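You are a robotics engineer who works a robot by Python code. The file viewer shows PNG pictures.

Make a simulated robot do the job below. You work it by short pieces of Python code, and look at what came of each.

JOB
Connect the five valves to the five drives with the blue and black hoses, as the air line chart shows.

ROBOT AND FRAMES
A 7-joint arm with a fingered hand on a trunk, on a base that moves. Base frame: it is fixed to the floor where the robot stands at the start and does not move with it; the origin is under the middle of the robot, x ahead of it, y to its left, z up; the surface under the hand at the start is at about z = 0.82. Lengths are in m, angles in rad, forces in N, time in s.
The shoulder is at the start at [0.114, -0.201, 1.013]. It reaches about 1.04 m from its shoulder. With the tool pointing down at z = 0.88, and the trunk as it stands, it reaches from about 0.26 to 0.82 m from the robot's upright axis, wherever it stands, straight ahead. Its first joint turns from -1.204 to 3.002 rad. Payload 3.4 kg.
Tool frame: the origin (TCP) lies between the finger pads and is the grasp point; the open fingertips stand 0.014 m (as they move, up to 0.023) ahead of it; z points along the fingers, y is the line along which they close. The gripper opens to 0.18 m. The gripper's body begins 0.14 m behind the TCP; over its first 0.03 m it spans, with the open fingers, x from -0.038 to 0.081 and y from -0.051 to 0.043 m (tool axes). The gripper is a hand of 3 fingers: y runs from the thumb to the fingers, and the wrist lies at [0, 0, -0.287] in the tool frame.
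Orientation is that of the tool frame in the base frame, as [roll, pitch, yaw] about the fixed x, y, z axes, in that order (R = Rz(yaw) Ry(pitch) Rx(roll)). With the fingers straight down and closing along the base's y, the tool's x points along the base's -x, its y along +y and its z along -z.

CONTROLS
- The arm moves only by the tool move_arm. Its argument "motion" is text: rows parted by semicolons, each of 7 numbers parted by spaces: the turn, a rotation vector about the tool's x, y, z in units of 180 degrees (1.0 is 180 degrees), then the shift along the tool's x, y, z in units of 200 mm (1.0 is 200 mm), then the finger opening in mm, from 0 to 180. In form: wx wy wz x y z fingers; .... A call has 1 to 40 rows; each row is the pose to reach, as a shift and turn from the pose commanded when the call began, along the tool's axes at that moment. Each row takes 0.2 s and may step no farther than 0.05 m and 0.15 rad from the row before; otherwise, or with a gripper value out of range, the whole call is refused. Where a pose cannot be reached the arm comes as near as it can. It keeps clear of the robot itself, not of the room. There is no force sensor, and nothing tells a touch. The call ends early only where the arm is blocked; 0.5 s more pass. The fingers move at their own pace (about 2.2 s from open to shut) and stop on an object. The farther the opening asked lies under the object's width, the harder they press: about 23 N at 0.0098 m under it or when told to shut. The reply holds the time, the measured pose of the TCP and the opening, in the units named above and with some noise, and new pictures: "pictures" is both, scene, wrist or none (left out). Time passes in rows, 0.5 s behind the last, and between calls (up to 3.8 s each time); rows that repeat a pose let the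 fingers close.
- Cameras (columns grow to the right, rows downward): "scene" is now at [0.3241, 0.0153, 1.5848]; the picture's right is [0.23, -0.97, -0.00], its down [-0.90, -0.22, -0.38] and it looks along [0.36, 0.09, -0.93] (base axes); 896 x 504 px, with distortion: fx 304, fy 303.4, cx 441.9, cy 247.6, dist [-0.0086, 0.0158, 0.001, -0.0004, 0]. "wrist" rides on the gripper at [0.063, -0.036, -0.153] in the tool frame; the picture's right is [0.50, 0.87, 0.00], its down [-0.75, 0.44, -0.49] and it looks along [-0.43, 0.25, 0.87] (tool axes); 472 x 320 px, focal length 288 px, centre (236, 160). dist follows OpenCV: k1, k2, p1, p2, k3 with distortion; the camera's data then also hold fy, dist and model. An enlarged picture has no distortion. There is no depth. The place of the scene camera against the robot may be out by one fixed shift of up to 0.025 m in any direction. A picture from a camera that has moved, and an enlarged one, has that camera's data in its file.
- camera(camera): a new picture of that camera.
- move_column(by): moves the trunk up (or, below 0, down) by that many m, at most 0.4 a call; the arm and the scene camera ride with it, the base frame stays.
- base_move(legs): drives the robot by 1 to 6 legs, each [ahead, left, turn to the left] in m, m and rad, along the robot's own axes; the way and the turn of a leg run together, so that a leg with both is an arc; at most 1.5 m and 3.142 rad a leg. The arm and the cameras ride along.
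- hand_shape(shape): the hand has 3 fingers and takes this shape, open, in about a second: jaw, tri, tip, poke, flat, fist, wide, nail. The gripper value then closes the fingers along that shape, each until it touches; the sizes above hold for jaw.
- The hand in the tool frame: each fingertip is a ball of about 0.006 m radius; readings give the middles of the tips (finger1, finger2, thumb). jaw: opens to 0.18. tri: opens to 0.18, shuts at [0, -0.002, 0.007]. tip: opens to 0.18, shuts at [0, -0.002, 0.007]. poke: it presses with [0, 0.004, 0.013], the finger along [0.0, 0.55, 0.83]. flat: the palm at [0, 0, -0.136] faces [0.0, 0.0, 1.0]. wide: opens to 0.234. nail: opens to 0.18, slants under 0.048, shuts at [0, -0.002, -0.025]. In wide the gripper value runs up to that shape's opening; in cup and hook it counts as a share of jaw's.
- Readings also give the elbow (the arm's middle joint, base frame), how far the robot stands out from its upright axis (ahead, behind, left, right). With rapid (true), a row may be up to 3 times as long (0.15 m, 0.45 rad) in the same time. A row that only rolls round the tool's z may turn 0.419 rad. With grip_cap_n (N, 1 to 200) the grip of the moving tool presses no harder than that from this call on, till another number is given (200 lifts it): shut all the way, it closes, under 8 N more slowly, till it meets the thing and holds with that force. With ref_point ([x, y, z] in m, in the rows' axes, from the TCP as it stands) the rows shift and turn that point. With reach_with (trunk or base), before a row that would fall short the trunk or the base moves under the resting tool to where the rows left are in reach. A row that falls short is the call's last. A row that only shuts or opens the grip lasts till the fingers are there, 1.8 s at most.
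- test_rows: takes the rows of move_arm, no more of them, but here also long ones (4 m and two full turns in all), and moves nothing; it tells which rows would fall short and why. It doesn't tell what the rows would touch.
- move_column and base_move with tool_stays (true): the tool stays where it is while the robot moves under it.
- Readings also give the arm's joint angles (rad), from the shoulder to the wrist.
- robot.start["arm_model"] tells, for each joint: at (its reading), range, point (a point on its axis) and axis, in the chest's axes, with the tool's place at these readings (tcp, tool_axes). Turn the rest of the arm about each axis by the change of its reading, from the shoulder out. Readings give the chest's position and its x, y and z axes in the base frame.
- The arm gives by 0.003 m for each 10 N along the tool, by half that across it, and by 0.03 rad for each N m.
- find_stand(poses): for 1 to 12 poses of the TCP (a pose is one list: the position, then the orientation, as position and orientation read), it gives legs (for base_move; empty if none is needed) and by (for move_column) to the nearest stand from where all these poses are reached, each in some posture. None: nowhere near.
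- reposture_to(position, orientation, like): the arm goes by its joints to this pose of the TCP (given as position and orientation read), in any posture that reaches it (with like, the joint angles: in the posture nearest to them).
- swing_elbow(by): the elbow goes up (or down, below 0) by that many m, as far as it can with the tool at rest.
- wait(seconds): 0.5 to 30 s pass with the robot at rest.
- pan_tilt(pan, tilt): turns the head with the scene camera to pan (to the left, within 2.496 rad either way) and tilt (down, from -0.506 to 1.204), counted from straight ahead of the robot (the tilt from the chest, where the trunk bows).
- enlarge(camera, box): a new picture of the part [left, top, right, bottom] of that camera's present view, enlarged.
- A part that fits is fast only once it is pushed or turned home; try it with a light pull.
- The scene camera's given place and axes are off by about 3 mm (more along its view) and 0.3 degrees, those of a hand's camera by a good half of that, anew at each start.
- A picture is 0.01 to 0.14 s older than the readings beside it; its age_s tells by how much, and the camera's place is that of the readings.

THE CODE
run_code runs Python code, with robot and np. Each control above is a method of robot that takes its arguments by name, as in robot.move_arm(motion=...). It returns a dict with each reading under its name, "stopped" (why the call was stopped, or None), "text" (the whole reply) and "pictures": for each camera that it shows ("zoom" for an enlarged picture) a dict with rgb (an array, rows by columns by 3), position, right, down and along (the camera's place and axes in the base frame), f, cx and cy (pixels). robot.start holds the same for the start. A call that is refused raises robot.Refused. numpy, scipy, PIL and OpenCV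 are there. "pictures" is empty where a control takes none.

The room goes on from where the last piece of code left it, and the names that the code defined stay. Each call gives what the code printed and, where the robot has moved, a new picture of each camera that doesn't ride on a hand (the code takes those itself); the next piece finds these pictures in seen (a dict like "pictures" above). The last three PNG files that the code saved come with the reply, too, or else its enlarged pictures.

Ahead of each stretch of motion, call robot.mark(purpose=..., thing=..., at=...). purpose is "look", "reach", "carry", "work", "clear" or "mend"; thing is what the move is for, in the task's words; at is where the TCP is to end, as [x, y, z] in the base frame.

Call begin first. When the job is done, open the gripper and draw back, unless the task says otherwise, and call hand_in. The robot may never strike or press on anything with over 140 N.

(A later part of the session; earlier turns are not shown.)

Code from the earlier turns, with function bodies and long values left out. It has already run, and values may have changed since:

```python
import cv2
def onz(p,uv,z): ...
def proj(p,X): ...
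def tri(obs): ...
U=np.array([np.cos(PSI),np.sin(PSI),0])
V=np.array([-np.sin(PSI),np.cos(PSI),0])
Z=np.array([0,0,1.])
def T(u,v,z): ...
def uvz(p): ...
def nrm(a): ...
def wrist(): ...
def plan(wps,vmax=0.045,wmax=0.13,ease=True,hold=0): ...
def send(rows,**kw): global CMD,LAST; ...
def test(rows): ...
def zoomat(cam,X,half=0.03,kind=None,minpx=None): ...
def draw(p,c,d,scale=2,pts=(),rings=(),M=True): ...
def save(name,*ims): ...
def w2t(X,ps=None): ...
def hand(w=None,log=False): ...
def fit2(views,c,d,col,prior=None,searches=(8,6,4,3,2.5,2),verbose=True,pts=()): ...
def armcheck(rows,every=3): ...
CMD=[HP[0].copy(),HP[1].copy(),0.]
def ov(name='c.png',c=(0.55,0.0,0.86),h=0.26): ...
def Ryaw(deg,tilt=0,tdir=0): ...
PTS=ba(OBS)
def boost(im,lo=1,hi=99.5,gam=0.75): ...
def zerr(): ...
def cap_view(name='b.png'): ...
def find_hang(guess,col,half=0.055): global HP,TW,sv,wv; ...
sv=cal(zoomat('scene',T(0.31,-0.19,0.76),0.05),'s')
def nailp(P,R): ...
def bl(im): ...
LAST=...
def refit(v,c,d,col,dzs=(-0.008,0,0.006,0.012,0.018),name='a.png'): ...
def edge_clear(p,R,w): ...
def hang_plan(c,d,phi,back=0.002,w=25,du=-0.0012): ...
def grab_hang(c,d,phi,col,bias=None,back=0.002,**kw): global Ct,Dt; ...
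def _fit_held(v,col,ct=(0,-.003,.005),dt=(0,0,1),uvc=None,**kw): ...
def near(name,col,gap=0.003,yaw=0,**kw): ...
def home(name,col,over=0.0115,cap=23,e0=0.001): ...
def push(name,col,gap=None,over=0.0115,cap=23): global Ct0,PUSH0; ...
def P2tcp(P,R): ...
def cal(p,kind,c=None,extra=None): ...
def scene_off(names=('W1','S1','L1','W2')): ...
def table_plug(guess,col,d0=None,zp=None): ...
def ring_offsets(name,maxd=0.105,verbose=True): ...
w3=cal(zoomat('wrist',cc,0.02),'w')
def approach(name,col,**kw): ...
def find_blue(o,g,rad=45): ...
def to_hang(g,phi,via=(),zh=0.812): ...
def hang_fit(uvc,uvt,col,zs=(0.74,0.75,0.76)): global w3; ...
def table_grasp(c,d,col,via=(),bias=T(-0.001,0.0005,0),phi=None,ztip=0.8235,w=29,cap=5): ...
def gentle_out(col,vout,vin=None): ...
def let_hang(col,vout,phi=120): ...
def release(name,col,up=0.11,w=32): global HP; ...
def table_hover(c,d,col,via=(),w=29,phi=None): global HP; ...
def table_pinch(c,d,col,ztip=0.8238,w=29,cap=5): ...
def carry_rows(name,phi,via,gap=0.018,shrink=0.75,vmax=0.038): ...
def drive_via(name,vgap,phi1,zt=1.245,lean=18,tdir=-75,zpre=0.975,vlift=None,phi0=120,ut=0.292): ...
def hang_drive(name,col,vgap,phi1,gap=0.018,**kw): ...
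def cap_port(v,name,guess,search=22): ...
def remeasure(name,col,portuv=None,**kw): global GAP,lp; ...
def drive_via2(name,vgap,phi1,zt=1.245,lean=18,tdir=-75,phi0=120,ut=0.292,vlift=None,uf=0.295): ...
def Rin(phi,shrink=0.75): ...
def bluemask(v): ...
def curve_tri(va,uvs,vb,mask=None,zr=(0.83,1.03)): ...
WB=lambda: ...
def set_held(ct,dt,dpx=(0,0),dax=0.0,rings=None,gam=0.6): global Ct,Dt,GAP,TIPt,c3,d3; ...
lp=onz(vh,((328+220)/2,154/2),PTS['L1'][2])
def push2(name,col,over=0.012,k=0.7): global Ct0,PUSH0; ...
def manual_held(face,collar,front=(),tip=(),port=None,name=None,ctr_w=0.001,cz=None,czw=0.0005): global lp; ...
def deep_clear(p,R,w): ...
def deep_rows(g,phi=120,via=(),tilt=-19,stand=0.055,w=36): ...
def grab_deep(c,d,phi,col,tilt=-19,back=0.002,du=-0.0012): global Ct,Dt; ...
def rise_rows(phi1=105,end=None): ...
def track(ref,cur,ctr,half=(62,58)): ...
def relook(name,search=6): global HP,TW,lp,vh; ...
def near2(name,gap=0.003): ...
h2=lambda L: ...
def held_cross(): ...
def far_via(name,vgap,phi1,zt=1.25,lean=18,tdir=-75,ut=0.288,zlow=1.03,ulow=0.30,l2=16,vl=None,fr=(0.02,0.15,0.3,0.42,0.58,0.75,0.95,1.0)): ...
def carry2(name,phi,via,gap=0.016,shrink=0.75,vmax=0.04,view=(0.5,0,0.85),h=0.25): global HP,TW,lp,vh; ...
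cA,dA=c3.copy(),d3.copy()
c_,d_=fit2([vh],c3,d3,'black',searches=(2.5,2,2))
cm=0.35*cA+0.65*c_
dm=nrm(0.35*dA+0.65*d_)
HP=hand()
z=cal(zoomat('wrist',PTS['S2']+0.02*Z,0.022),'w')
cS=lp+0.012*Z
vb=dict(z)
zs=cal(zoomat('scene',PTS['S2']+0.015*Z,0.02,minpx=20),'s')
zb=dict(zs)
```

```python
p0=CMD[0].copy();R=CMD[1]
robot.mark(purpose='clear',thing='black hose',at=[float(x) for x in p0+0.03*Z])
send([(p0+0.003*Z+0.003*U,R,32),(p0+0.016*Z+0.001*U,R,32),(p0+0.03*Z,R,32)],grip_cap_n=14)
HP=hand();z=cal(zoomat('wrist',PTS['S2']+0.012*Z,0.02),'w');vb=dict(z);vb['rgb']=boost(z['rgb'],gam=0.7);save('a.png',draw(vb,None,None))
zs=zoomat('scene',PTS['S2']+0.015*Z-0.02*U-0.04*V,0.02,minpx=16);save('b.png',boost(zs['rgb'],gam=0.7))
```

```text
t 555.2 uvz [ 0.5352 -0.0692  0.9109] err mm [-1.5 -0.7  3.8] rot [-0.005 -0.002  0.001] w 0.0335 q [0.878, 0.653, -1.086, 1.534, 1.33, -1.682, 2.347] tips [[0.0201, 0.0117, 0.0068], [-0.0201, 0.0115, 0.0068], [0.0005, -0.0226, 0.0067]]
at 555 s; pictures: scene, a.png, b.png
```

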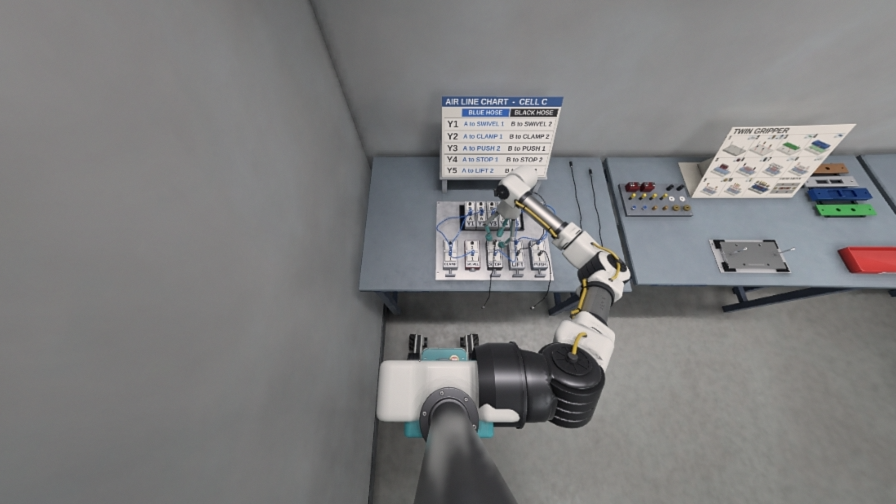

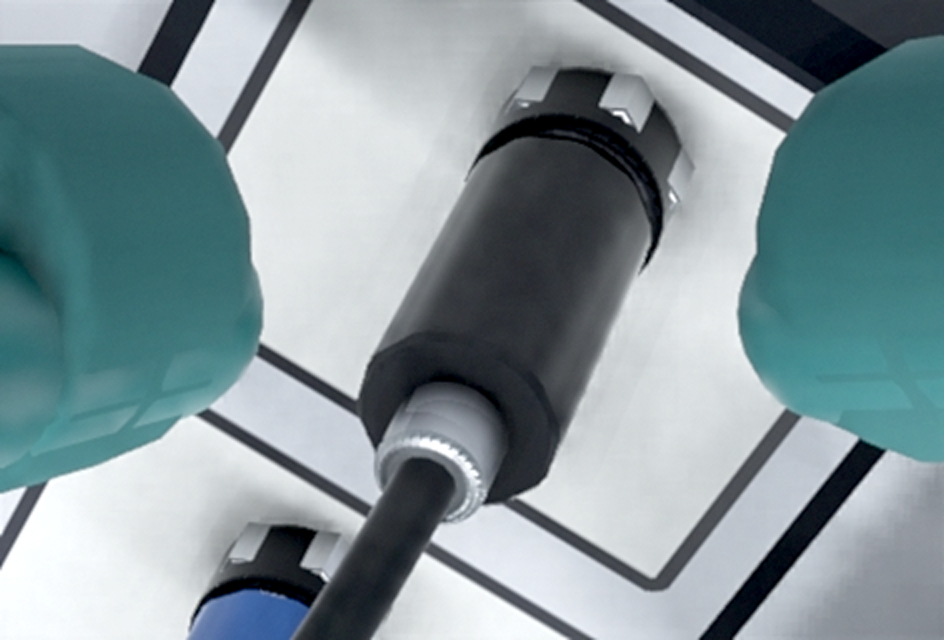

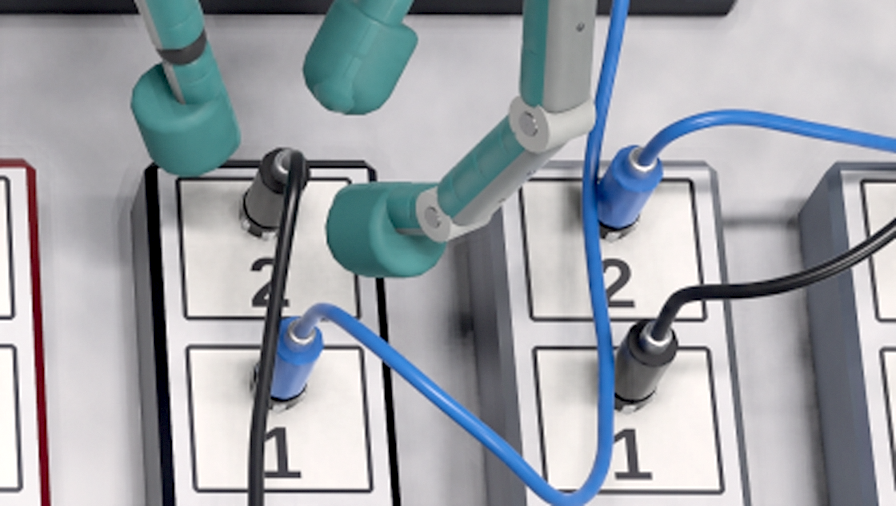

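```python
z=cal(zoomat('wrist',PTS['S2']+0.008*Z,0.012),'w');vb=dict(z);vb['rgb']=boost(z['rgb'],gam=0.5)
zz=cal(zoomat('wrist',PTS['S2']+0.012*Z,0.02),'w');c_,d_=fit2([zz],lp+0.0125*Z,-Z,'black',searches=(7,5,4,3,2.5,2));print(uvz(c_+0.012*d_-lp)*1e3)
vz=dict(zz);vz['rgb']=boost(zz['rgb'],gam=0.6)
save('a.png',cv2.resize(vb['rgb'],None,fx=2.5,fy=2.5,interpolation=cv2.INTER_CUBIC));save('b.png',draw(vz,c_,d_))
```

```text
fit {'body': 161, 'collar': 25, 'stem': 20} score 180.6 c [ 0.5285 -0.065   0.88  ] d [-0.0031 -0.0061 -1.    ]
[-1.2952 -0.6003 -2.1699]
at 555 s; pictures: a.png, b.png
```

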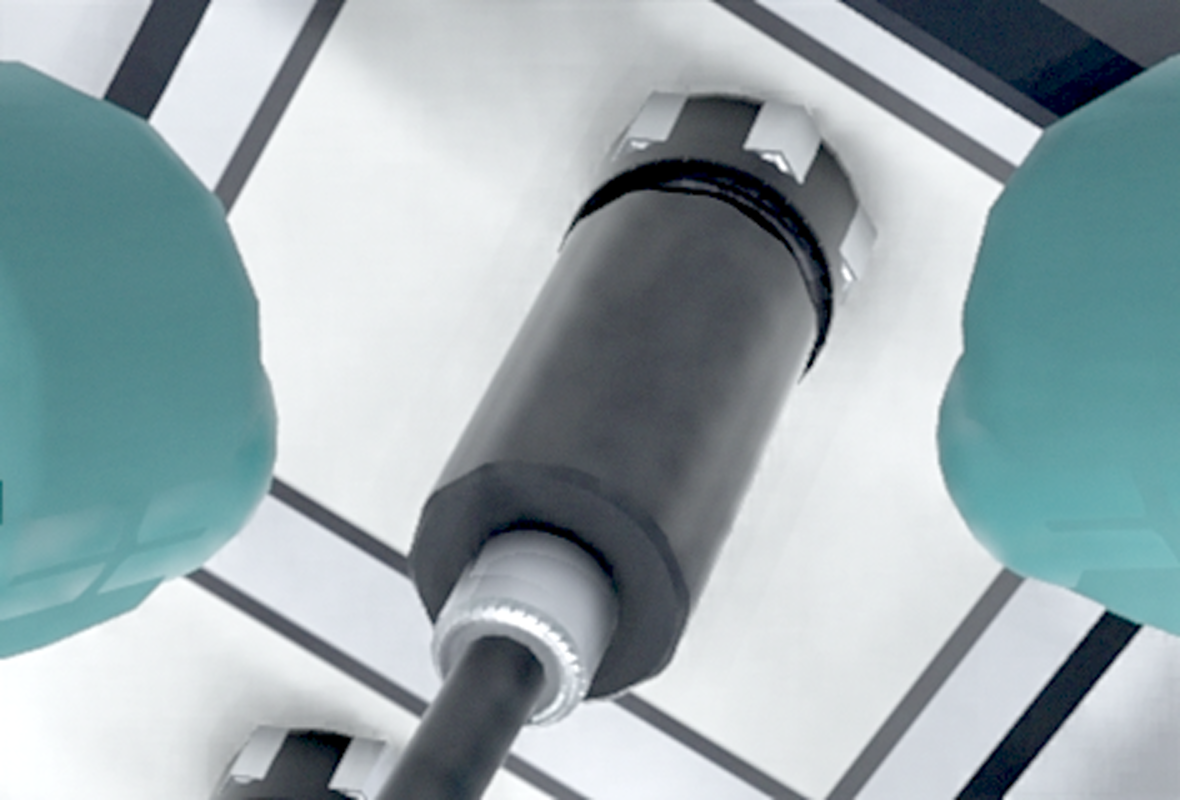

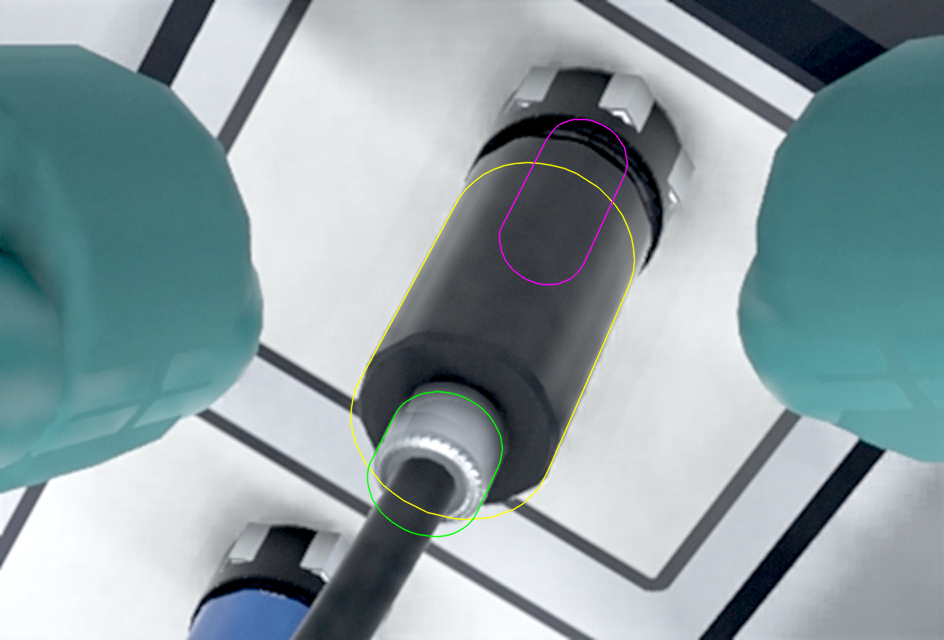

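```python
Xb=onz(zz,(459/2,417/2),0.895);Xc=onz(zz,(430/2,479/2),0.901);print(uvz(Xb),uvz(Xc),uvz(lp))
ctr=Xb*[1,1,0]*0.6+lp*[1,1,0]*0.4+0.8845*Z
bias=0.5*(HP[0]+np.array(LAST['position']))-CMD[0];print(uvz(bias)*1e3)
R=Ryaw(-90,5,-30);p=ctr-R@np.array([0,-0.0015,0.007])-bias*[1,1,0]*0.8-0.002*Z
robot.mark(purpose='mend',thing='black hose into STOP 2',at=[float(x) for x in p-0.002*Z])
rows=plan([(p+0.008*Z,R,28),(p,R,25)],vmax=0.015)+[(p,R,0),(p,R,0)]
if 'every row' in test(rows):
    send(rows,grip_cap_n=12);cap_view('a.png');e0=zerr();print(e0)
```

```text
[ 0.5325 -0.0646  0.895 ] [ 0.532  -0.0647  0.901 ] [ 0.5298 -0.0645  0.8701]
[-1.682  -0.5944  2.1949]
6 rows: every row is in reach
fingertips at the last pose, as now bent (base frame): [[0.556, -0.009, 0.882], [0.517, -0.014, 0.885], [0.532, 0.022, 0.885]]
t 557.9 uvz [ 0.5316 -0.0631  0.8913] err mm [-2.   2.5  1.9] rot [-0.002  0.001 -0.   ] w 0.0084 q [0.806, 0.728, -1.155, 1.766, 1.091, -1.557, 2.506] tips [[0.0082, 0.0051, 0.0068], [-0.0087, 0.0059, 0.0075], [-0.0001, -0.0104, 0.0071]]
0.0018919211415829862
at 558 s; pictures: scene, a.png
```

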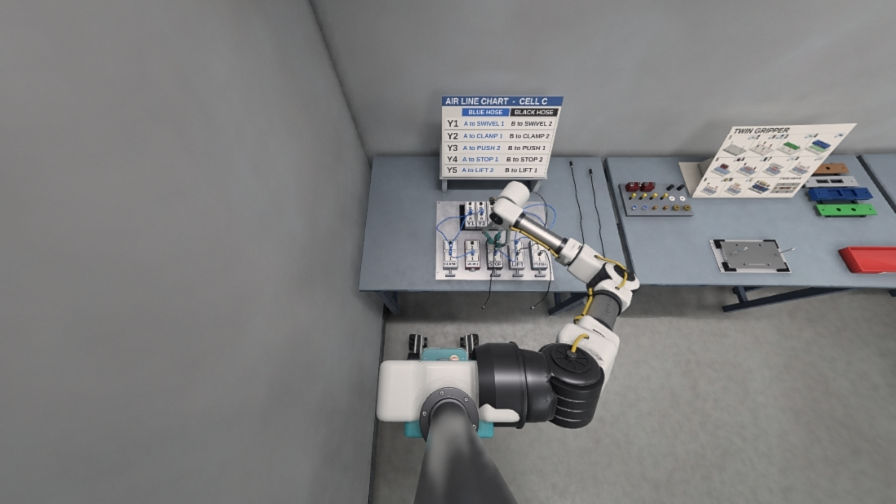

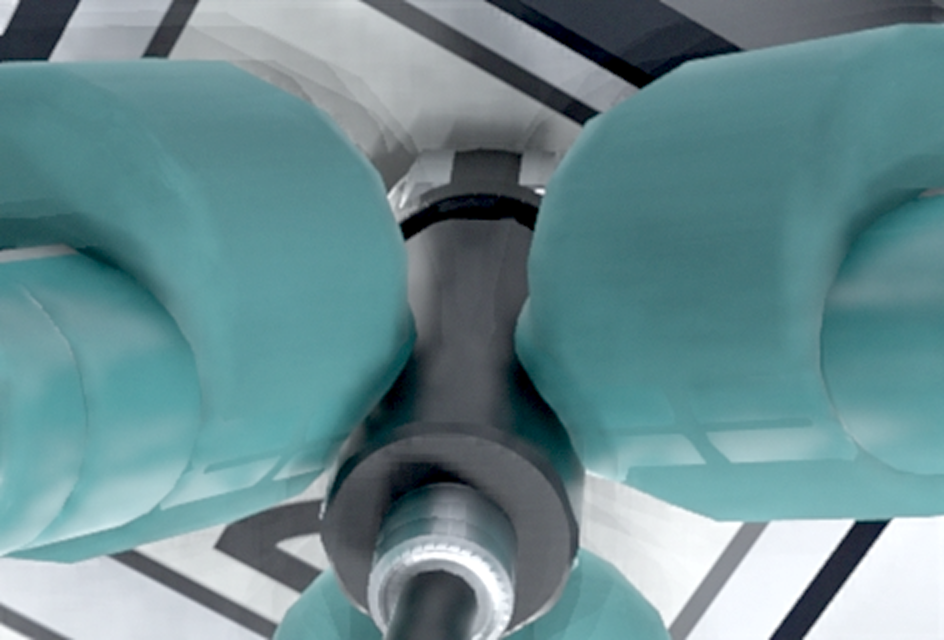

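```python
p=CMD[0].copy();R=CMD[1]
send([(p-h*Z,R,0) for h in (0.004,0.008,0.0125)],grip_cap_n=23);e=zerr()-e0;push.e=e;print('push mm',e*1e3);cap_view('b.png')
```

```text
t 559.1 uvz [ 0.5319 -0.0623  0.8889] err mm [-1.8  3.3 12. ] rot [ 0.    -0.002 -0.003] w 0.0108 q [0.803, 0.721, -1.154, 1.749, 1.086, -1.548, 2.492] tips [[0.0068, 0.0049, 0.0051], [-0.01, 0.0035, 0.0058], [0.0, -0.0089, 0.006]]
push mm 9.93568127678074
at 559 s; pictures: scene, b.png
```

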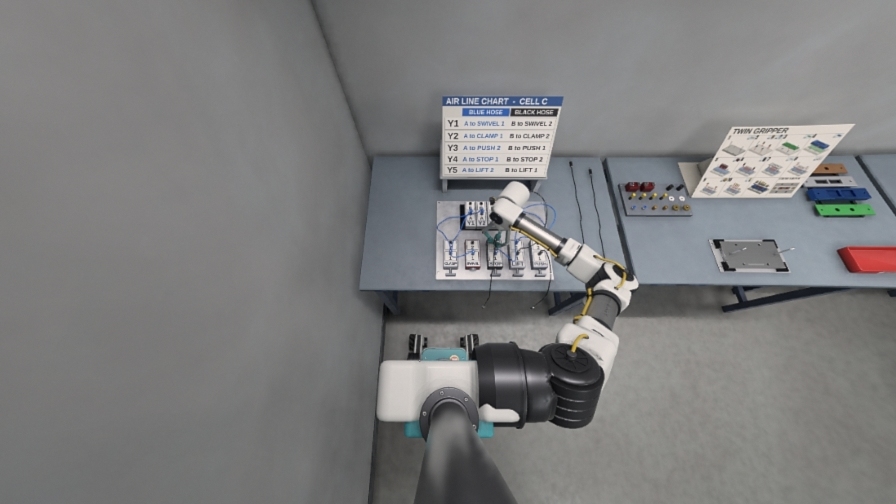

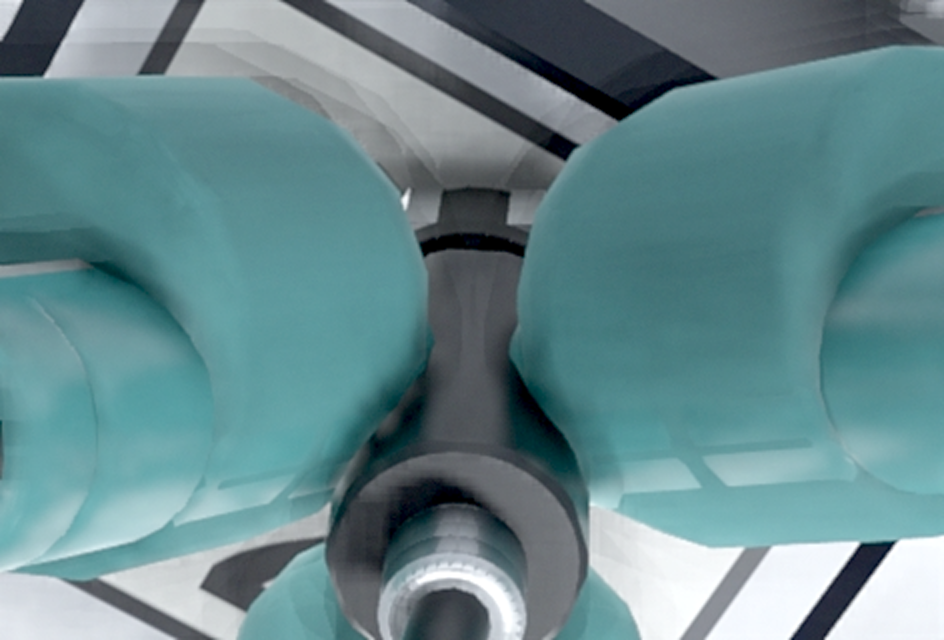

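```python
release('S2','black',up=0.125);o=ov('b.png',(0.5,-0.1,0.82),0.26)
```

```text
t 561.9 uvz [ 0.5339 -0.065   1.0052] err mm [0.5 0.9 3.3] rot [-0.001  0.001 -0.002] w 0.0314 q [0.927, 0.773, -1.061, 1.916, 1.239, -1.747, 2.585] tips [[0.0193, 0.0107, 0.0078], [-0.0193, 0.0104, 0.0064], [0.0001, -0.0219, 0.0079]]
at 562 s; pictures: scene, a.png, b.png
```

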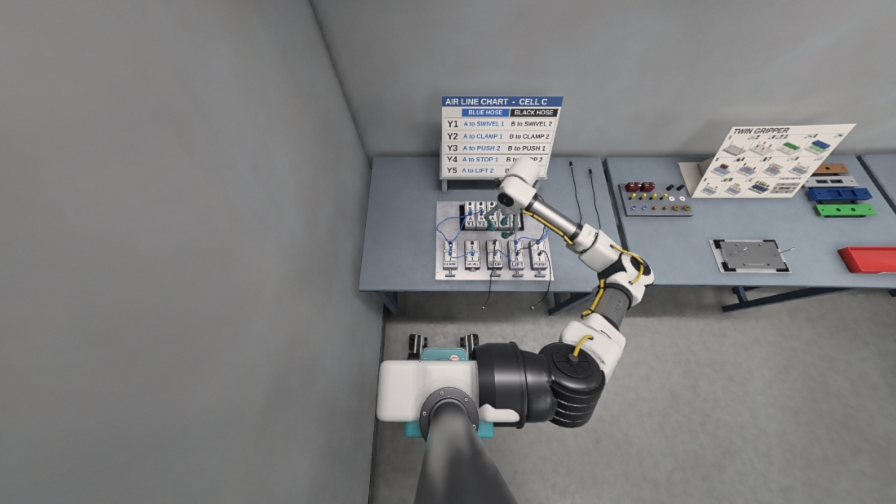

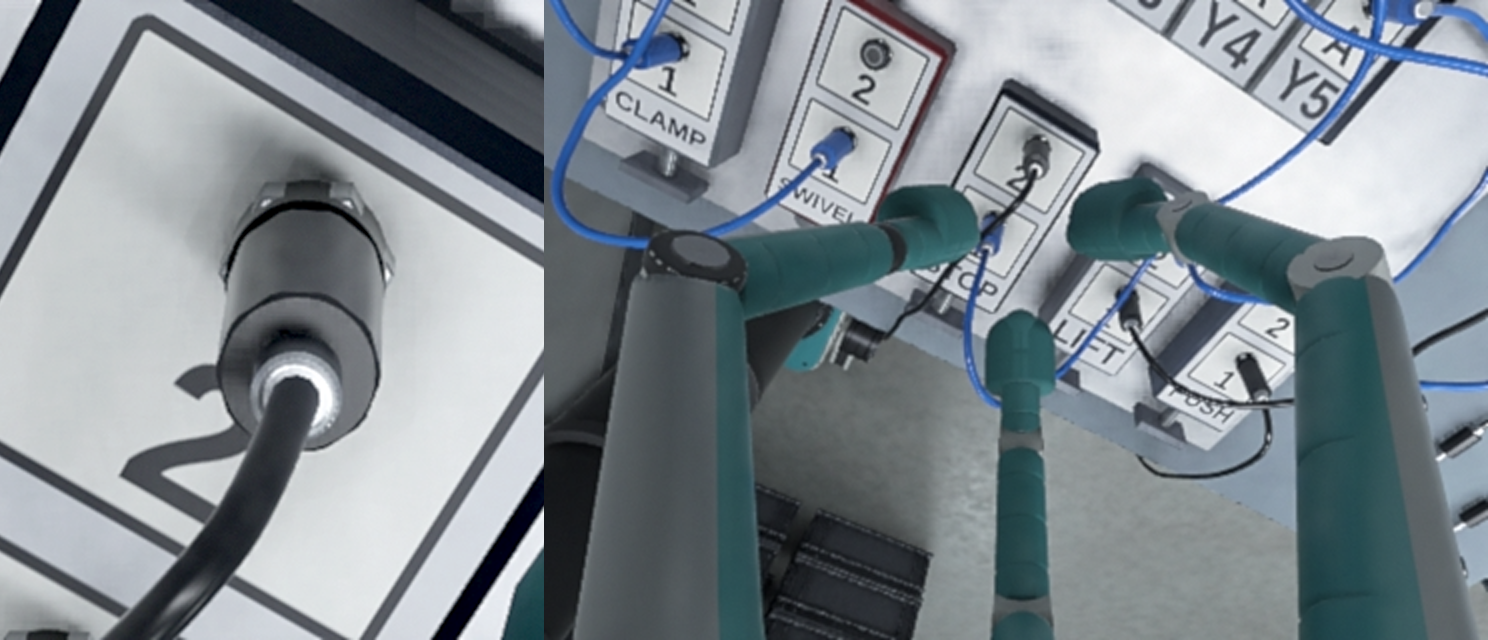

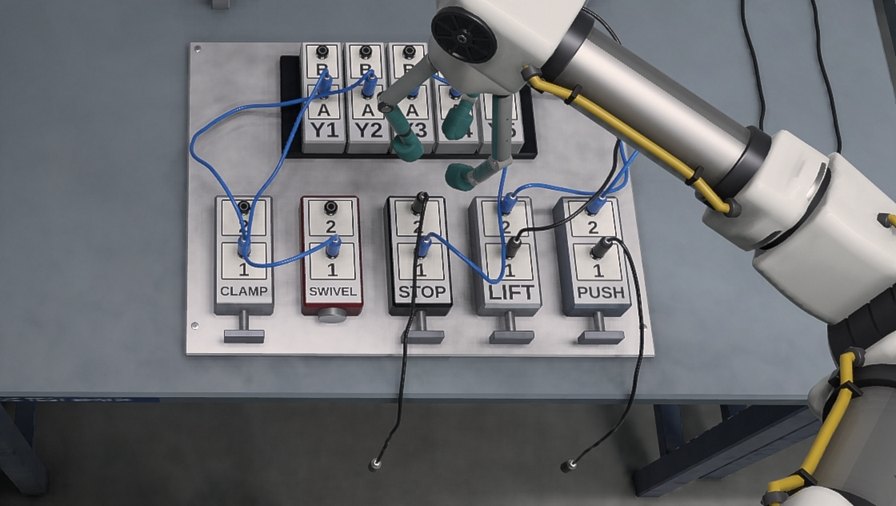

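```python
zc=[z for z in np.arange(0.55,0.72,0.001) if abs(onz(o,(376,462),z)@U-0.329)<0.0002];print(zc)
Xc=onz(o,(376,462),0.635);print(uvz(Xc));g=Xc-0.018*Z
def deep_rows(g,phi=120,via=(),tilt=-19,stand=0.055,w=36,t1=-12,u1=0.289,dphi=8,vmax=0.045):
    R=Ryaw(phi,tilt);hv=g-(stand+0.007)*R[:,2]-0.002*U;v=g@V
    wp=[(T(u1,v,0.80),Ryaw(phi-dphi,t1),w)]
    if hv[2]<0.66: wp.append((T(0.291,v,0.70),Ryaw(phi,-17),w))
    else: wp.append((T(0.289,v,0.5*(0.8+hv[2])),Ryaw(phi,0.3*t1+0.7*tilt),w))
    return plan(list(via)+wp+[(hv,R,w)],vmax=vmax)
v=g@V
for t1,u1,ta in [(-10,0.289,5),(-5,0.287,9),(-2,0.285,12)]:
    rows=deep_rows(g,via=[(T(0.44,-0.06,1.01),Ryaw(-20,8),34),(T(0.36,v-0.005,0.97),Ryaw(40,ta+5),36),(T(0.303,v,0.89),Ryaw(80,ta),36)],t1=t1,u1=u1,dphi=15)
    t=test(rows);print([round(deep_clear(*x)*1e3) for x in rows])
    if 'every row' in t: break
armcheck(rows,3)
```

```text
[np.float64(0.5830000000000001), np.float64(0.5840000000000001)]
[ 0.3187 -0.0399  0.635 ]
32 rows: every row is in reach
fingertips at the last pose, as now bent (base frame): [[0.279, -0.007, 0.664], [0.308, 0.016, 0.674], [0.312, -0.022, 0.674]]
[168, 170, 171, 172, 173, 173, 174, 174, 174, 174, 173, 171, 167, 162, 156, 149, 141, 133, 124, 112, 98, 82, 66, 51, 36, 26, 20, 20, 26, 34, 38, 40]
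   0 tcp [ 0.53 -0.07  1.  ] wrist [ 0.55 -0.08  1.29] elbow [ 0.28 -0.33  1.26] [ 1.   0.8 -1.1  1.9  1.3 -1.7  2.5] 0.0 0.31
   3 tcp [ 0.5  -0.07  1.01] wrist [ 0.53 -0.08  1.29] elbow [ 0.28 -0.35  1.3 ] [ 1.1  0.9 -1.3  2.   1.4 -1.6  2.2] 0.0 0.4
   6 tcp [ 0.47 -0.06  1.01] wrist [ 0.51 -0.07  1.29] elbow [ 0.28 -0.36  1.33] [ 1.2  0.9 -1.5  2.1  1.4 -1.6  1.9] 0.0 0.42
   9 tcp [ 0.44 -0.06  1.01] wrist [ 0.48 -0.06  1.29] elbow [ 0.28 -0.36  1.34] [ 1.3  0.9 -1.6  2.2  1.4 -1.5  1.6] 0.0 0.34
   12 tcp [ 0.41 -0.05  1.  ] wrist [ 0.45 -0.06  1.29] elbow [ 0.27 -0.37  1.35] [ 1.3  1.  -1.7  2.2  1.4 -1.5  1.3] 0.0 0.27
   15 tcp [ 0.38 -0.05  0.99] wrist [ 0.43 -0.05  1.27] elbow [ 0.27 -0.37  1.35] [ 1.3  1.  -1.7  2.3  1.4 -1.4  0.9] 0.0 0.21
   18 tcp [ 0.35 -0.04  0.96] wrist [ 0.4  -0.04  1.24] elbow [ 0.27 -0.37  1.34] [ 1.3  1.  -1.8  2.4  1.3 -1.4  0.6] 0.0 0.15
   21 tcp [ 0.32 -0.04  0.92] wrist [ 0.35 -0.04  1.2 ] elbow [ 0.25 -0.38  1.31] [ 1.2  1.  -1.9  2.4  1.  -1.3  0.3] 0.0 0.1
   24 tcp [ 0.3  -0.04  0.86] wrist [ 0.29 -0.04  1.15] elbow [ 0.23 -0.37  1.27] [ 1.   1.  -2.   2.4  0.7 -1.3  0.1] 0.0 0.12
   27 tcp [ 0.29 -0.04  0.79] wrist [ 0.23 -0.04  1.07] elbow [ 0.2  -0.37  1.22] [ 0.8  0.9 -2.   2.2  0.2 -1.2 -0.1] 0.0 0.28
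   30 tcp [ 0.29 -0.04  0.69] wrist [ 0.2  -0.04  0.96] elbow [ 0.17 -0.34  1.17] [ 0.5  0.8 -2.   1.9 -0.1 -1.1 -0.2] 0.0 0.59
   31 tcp [ 0.3  -0.04  0.68] wrist [ 0.2  -0.04  0.95] elbow [ 0.16 -0.33  1.16] [ 0.5  0.8 -1.9  1.8 -0.1 -1.  -0.2] 0.0 0.62
at 562 s; pictures: scene
```

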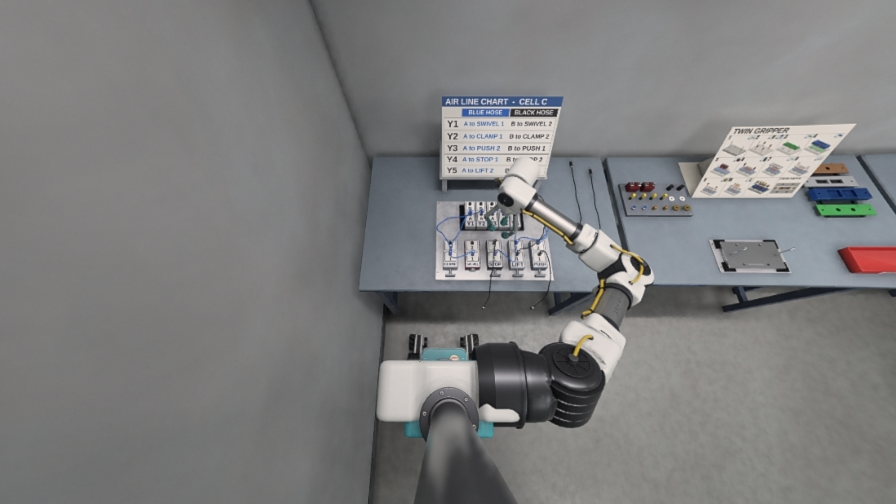

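```python
rows=deep_rows(g+0.003*U,via=[(T(0.44,-0.06,1.01),Ryaw(-20,8),34),(T(0.36,v-0.005,0.97),Ryaw(40,10),36),(T(0.303,v,0.89),Ryaw(80,5),36)],t1=-10,u1=0.287,dphi=15)
if 'every row' in test(rows):
    robot.mark(purpose='reach',thing='black hose, free end (from STOP 2)',at=[float(x) for x in g])
    send(rows);find_hang(g,'black',half=0.04)
```

```text
32 rows: every row is in reach
fingertips at the last pose, as now bent (base frame): [[0.282, -0.006, 0.663], [0.311, 0.016, 0.674], [0.315, -0.021, 0.674]]
t 569.3 uvz [ 0.298  -0.0391  0.675 ] err mm [-1.7  0.6 -0.6] rot [-0.003  0.001  0.002] w 0.0349 q [0.449, 0.819, -1.868, 1.838, -0.115, -1.031, -0.258] tips [[0.0208, 0.0121, 0.007], [-0.0215, 0.0122, 0.0086], [0.0005, -0.0244, 0.0074]]
at 569 s; pictures: scene, a.png
```

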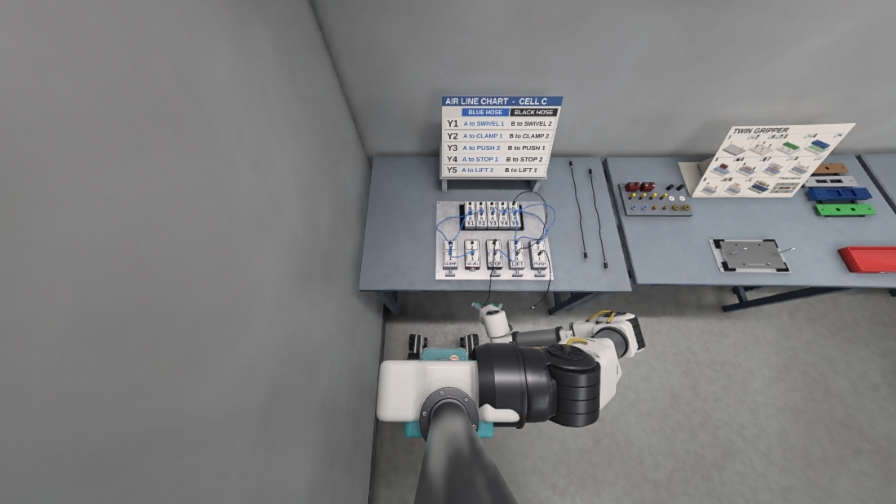

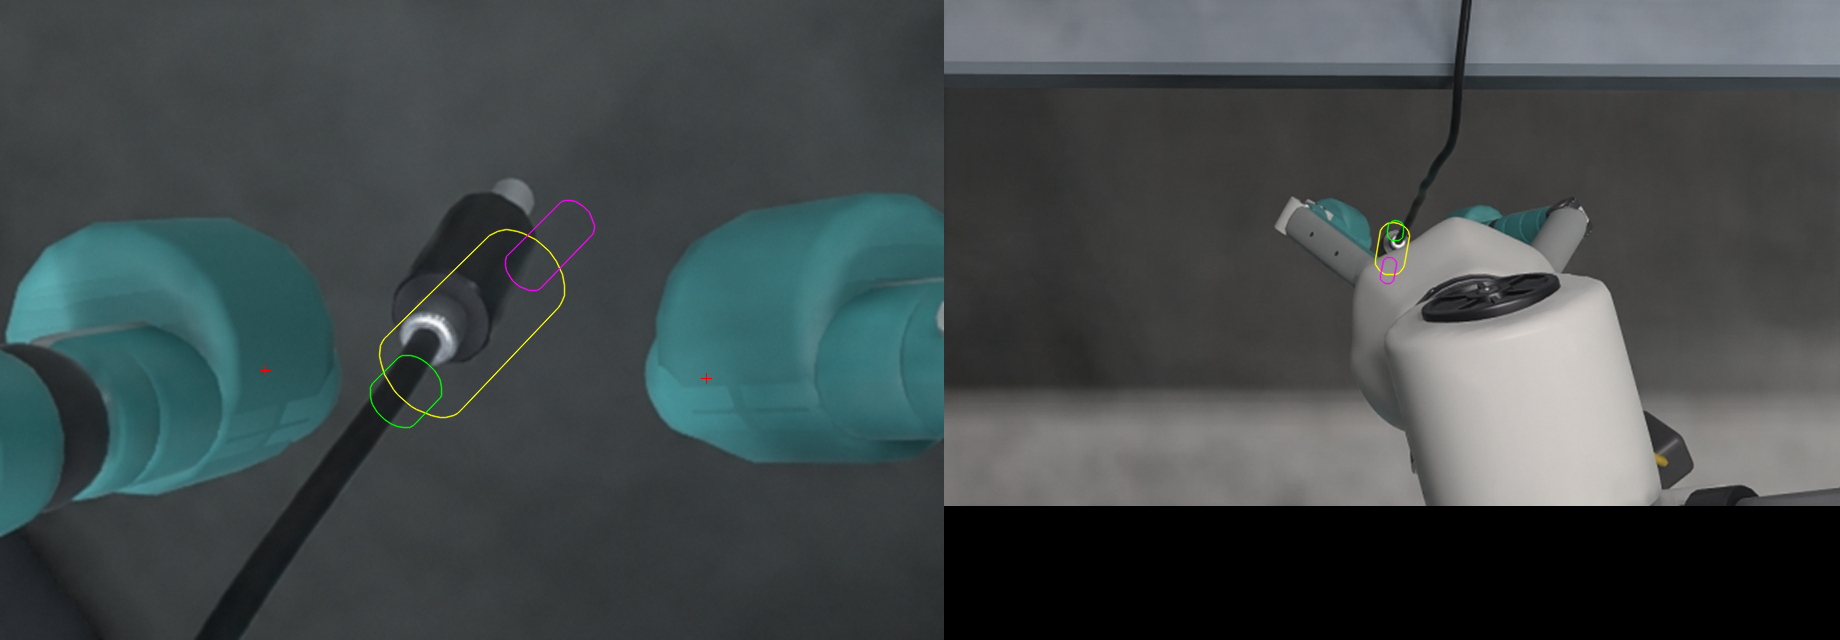

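```python
cc,dd=hang_fit((428,340),(513,197),'black',zs=(0.61,0.62,0.63))
X,e=tri([(w3,proj(w3,cc-0.018*dd)),(sv,(1398-944,241))]);print(uvz(X),e,uvz(cc-0.018*dd))
```

```text
142 [ 0.3198 -0.0437  0.6104] [ 0.0283  0.0029 -0.9996]
140 [ 0.3195 -0.0439  0.611 ] [ 0.0304  0.0037 -0.9995]
138 [ 0.3197 -0.0438  0.6107] [ 0.0295  0.0032 -0.9996]
272 [ 0.3194 -0.0439  0.6111] [ 0.0342  0.0053 -0.9994]
272 [ 0.3194 -0.0439  0.6111] [ 0.0343  0.0052 -0.9994]
272 [ 0.3193 -0.0439  0.6112] [ 0.0345  0.0052 -0.9994]
272 [ 0.3193 -0.0439  0.6113] [ 0.0347  0.0053 -0.9994]
[ 0.321  -0.0421  0.6245] [0.0004983462052584475, 0.0004983462052583519] [ 0.3188 -0.044   0.6291]
at 569 s; pictures: a.png
```

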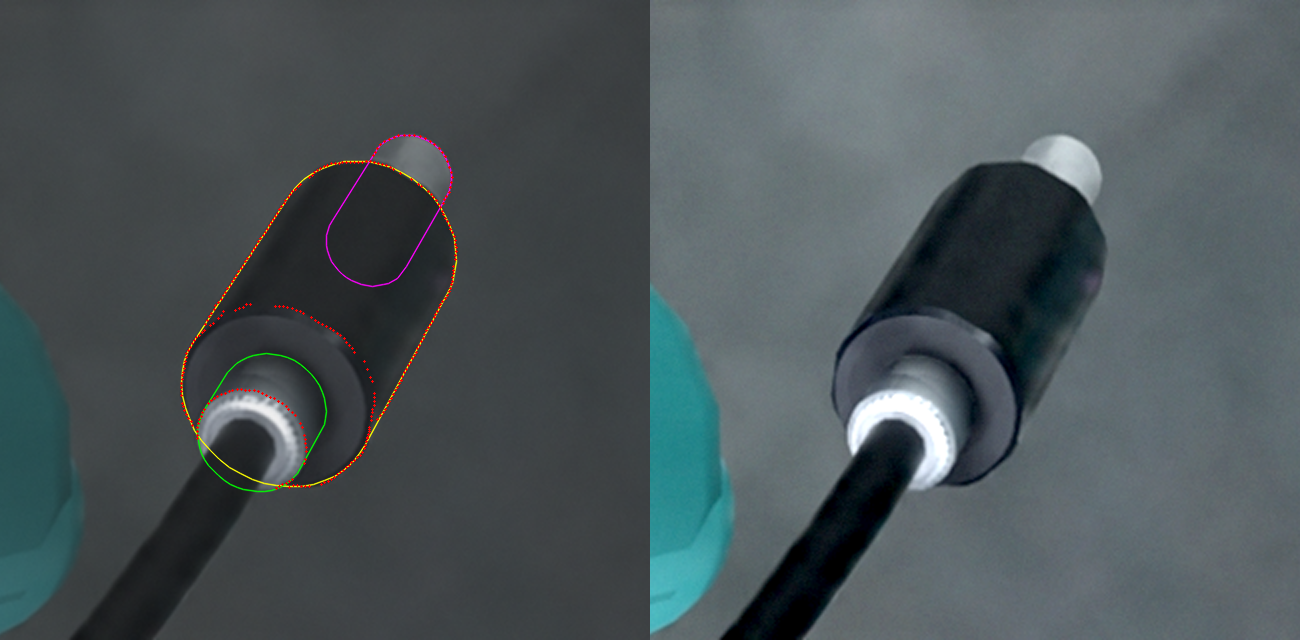

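```python
ray_=nrm(cc-w3['position']);r=grab_deep(cc+0.001*ray_,dd,120,'black',tilt=-19,back=0.0)
```

```text
bias [-2.4 -0.1  0.1]
clear [35, 29, 24, 24, 24]
8 rows: every row is in reach
fingertips at the last pose, as now bent (base frame): [[0.299, -0.008, 0.604], [0.331, 0.017, 0.615], [0.336, -0.025, 0.616]]
t 572.5 uvz [ 0.3173 -0.042   0.6192] err mm [-1.2  1.4  2.4] rot [-0.003  0.001  0.002] w 0.0085 q [0.424, 0.728, -1.845, 1.607, -0.113, -0.894, -0.244] tips [[0.0086, 0.0048, 0.0069], [-0.0089, 0.0049, 0.0068], [-0.0007, -0.0102, 0.0063]]
  front 30 stem 15 score 152 tip before stem [ 4.8  2.8 33. ]
  tool c [0.3 0.4 8.7] d [0.181  0.102  0.9782] theta 12.0 tip [ 4.8  2.9 33.2] dist to fingers [ 9.6 10.  10.3] axial [ 0.2 -3.1 -3.6]
at 573 s; pictures: scene, a.png
```

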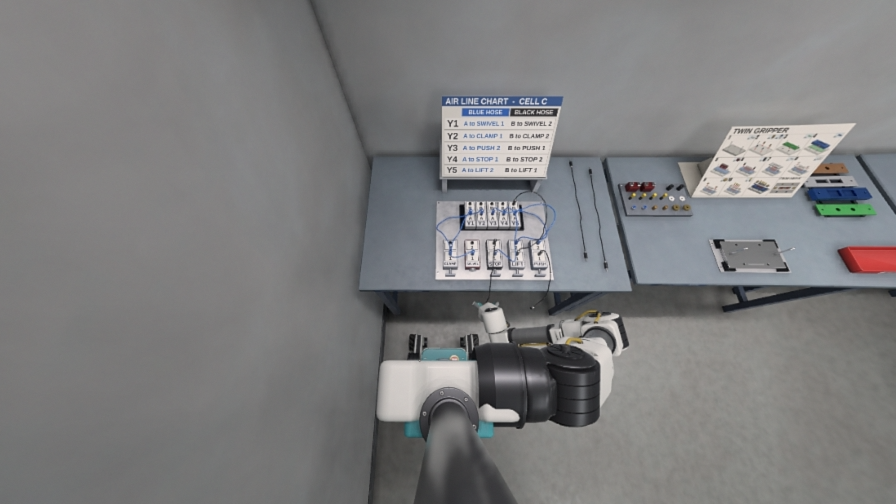

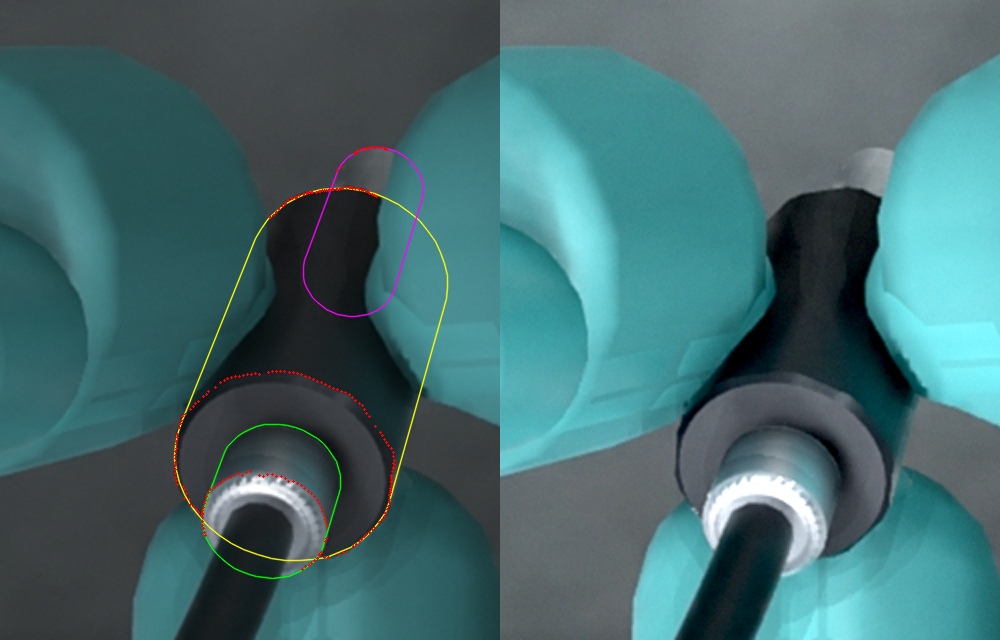

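```python
def b_via(name,phi1=30,ta=4,tb=14,zb=1.02,ub=0.365,vmid=None):
    v=CMD[0]@V;z=CMD[0][2];up,vp=uvz(PTS[name])[:2];f=lambda t:120+(phi1-120)*t;vm=(lambda t:v+(vp-v)*t)
    return [(T(0.303,v,z+0.06),Ryaw(120,-19)),(T(0.287,v,0.79),Ryaw(f(0.04),-11)),(T(0.298,v,0.90),Ryaw(f(0.15),ta)),(T(ub,vm(0.05),zb),Ryaw(f(0.35),tb)),
            (T(0.50,vm(0.3),1.11),Ryaw(f(0.68),11,30)),(T(0.62,vm(0.75),1.07),Ryaw(f(0.97),9,phi1+60)),(T(up-0.007,vp,0.99),None)]
via=b_via('Y4B');rows=carry_rows('Y4B',30,via,0.016,0.9,0.038);t=test(rows);print([round(deep_clear(x[0],x[1],12)*1e3) for x in rows[:14]]);armcheck(rows,3)
```

```text
26 rows: every row is in reach
fingertips at the last pose, as now bent (base frame): [[0.714, -0.01, 0.921], [0.725, -0.024, 0.924], [0.707, -0.026, 0.924]]
[24, 33, 31, 32, 33, 35, 47, 71, 100, 130, 160, 188, 215, 239]
   0 tcp [ 0.31 -0.04  0.64] wrist [ 0.22 -0.04  0.91] elbow [ 0.15 -0.31  1.14] [ 0.4  0.8 -1.8  1.7 -0.1 -0.9 -0.3] 0.0 0.74
   3 tcp [ 0.29 -0.04  0.75] wrist [ 0.22 -0.04  1.02] elbow [ 0.14 -0.36  1.18] [ 0.5  0.9 -1.8  2.1  0.1 -1.2 -0.4] 0.0 0.42
   6 tcp [ 0.29 -0.04  0.86] wrist [ 0.28 -0.04  1.15] elbow [ 0.17 -0.38  1.23] [ 0.7  1.  -1.6  2.4  0.6 -1.4 -0.4] 0.0 0.12
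   9 tcp [ 0.32 -0.04  0.96] wrist [ 0.37 -0.04  1.25] elbow [ 0.22 -0.38  1.28] [ 1.   1.  -1.5  2.4  1.2 -1.6 -0.3] 0.0 0.08
   12 tcp [ 0.39 -0.05  1.05] wrist [ 0.46 -0.04  1.33] elbow [ 0.27 -0.36  1.35] [ 1.3  0.9 -1.5  2.3  1.6 -1.7 -0.1] 0.0 0.25
   15 tcp [ 0.49 -0.06  1.11] wrist [ 0.54 -0.04  1.39] elbow [ 0.32 -0.33  1.41] [ 1.6  0.8 -1.6  2.   1.7 -1.7  0.1] 0.0 0.34
   18 tcp [ 0.58 -0.08  1.09] wrist [ 0.6  -0.05  1.37] elbow [ 0.34 -0.3   1.43] [ 1.6  0.7 -1.8  1.8  1.6 -1.5  0.3] 0.0 0.46
   21 tcp [ 0.67 -0.1   1.03] wrist [ 0.67 -0.05  1.32] elbow [ 0.37 -0.25  1.4 ] [ 1.6  0.6 -1.8  1.4  1.5 -1.4  0.3] 0.0 0.58
   24 tcp [ 0.71 -0.11  0.94] wrist [ 0.71 -0.05  1.22] elbow [ 0.39 -0.19  1.34] [ 1.4  0.4 -1.9  1.1  1.4 -1.3  0.2] 0.0 0.69
   25 tcp [ 0.71 -0.11  0.93] wrist [ 0.71 -0.05  1.21] elbow [ 0.39 -0.19  1.33] [ 1.4  0.4 -1.8  1.   1.4 -1.3  0.2] 0.0 0.7
at 573 s; pictures: scene
```

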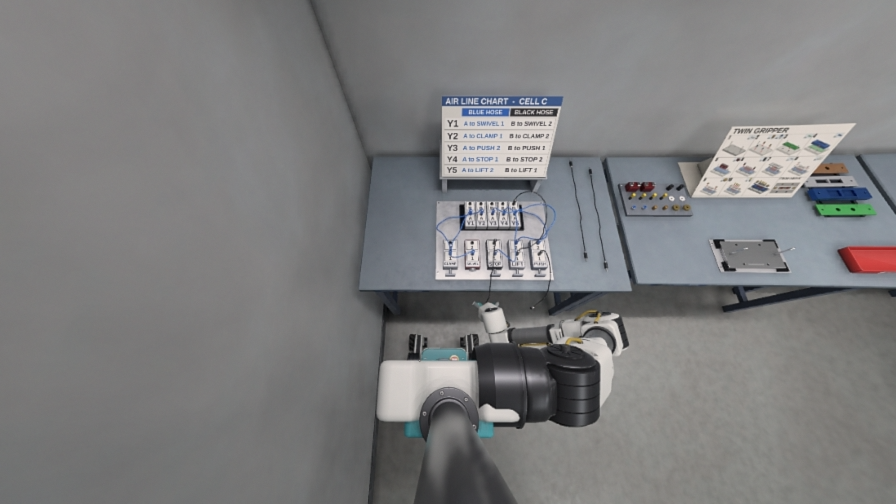

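```python
r=carry2('Y4B',30,via,gap=0.016,shrink=0.9,vmax=0.038,view=(0.6,-0.12,0.9),h=0.2)
```

```text
26 rows: every row is in reach
fingertips at the last pose, as now bent (base frame): [[0.714, -0.01, 0.921], [0.725, -0.024, 0.924], [0.707, -0.026, 0.924]]
t 579.0 uvz [ 0.7091 -0.1059  0.9299] err mm [-0.2 -0.1  1.8] rot [-0.004  0.003  0.006] w 0.0074 q [1.243, 0.422, -1.573, 1.086, 1.211, -1.438, 0.199] tips [[0.0085, 0.0025, 0.0075], [-0.0085, 0.0056, 0.0062], [0.0003, -0.0088, 0.0068]]
  shift px [34.  4.] 0.37
  rings {'Y4B': [-0.2, -1.64], 'Y3B': [-0.12, -1.54], 'Y2B': [-0.25, -1.69]}
  port px [398.  53.]
c [0.3 0.4 8.7] tip [ 4.8  2.9 33.2] gap [ 2.04  0.09 17.31] tilt [-0.003  0.017]
at 581 s; pictures: scene, a.png, b.png
```

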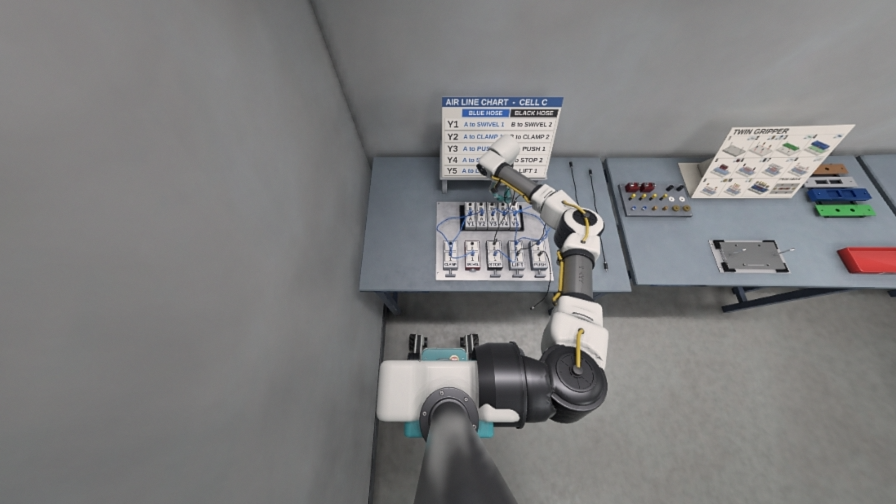

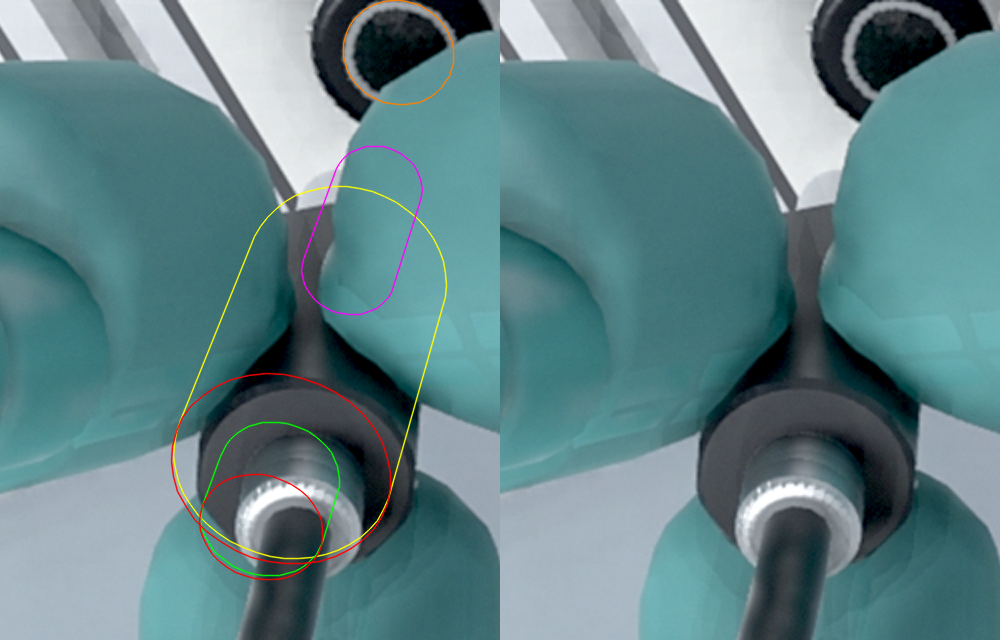

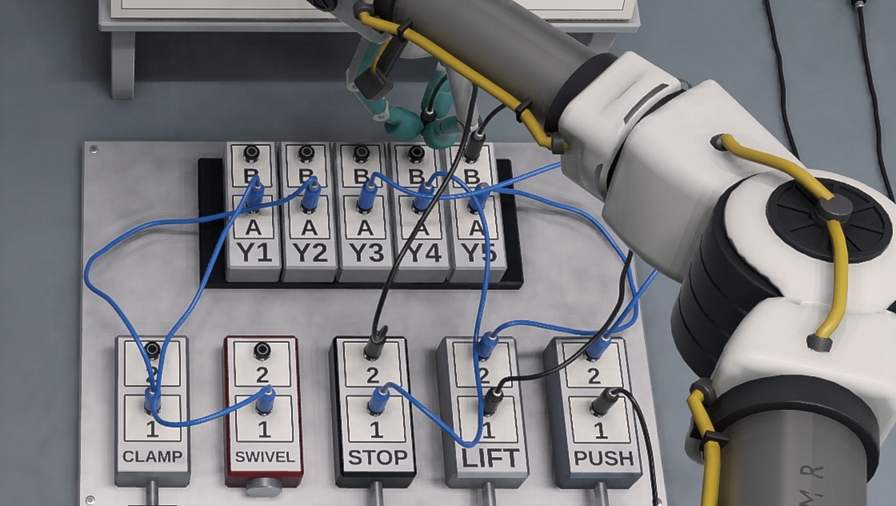

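```python
manual_held((306,471),(299,528),front=[(330,204),(290,211),(197,470),(418,450)],tip=[(298,204),(313,181),(338,170)],port=(398,53),name='Y4B',cz=0.0087)
save('b.png',cv2.resize(wrist()['rgb'],None,fx=2,fy=2,interpolation=cv2.INTER_CUBIC))
```

```text
res [-0.1  1.2 -0.2 -1.1 -0.6 -0.7 -0.4 -0.8  0.1 -0.3  0.8  0.2 -1.8  0.2  0.1  0.3  0.5]
c [-0.2  0.9  8.8] tip [ 1.8  1.9 33.7] gap [ 2.63 -3.1  17.42] tilt [-0.008 -0.104]
at 581 s; pictures: a.png, b.png
```

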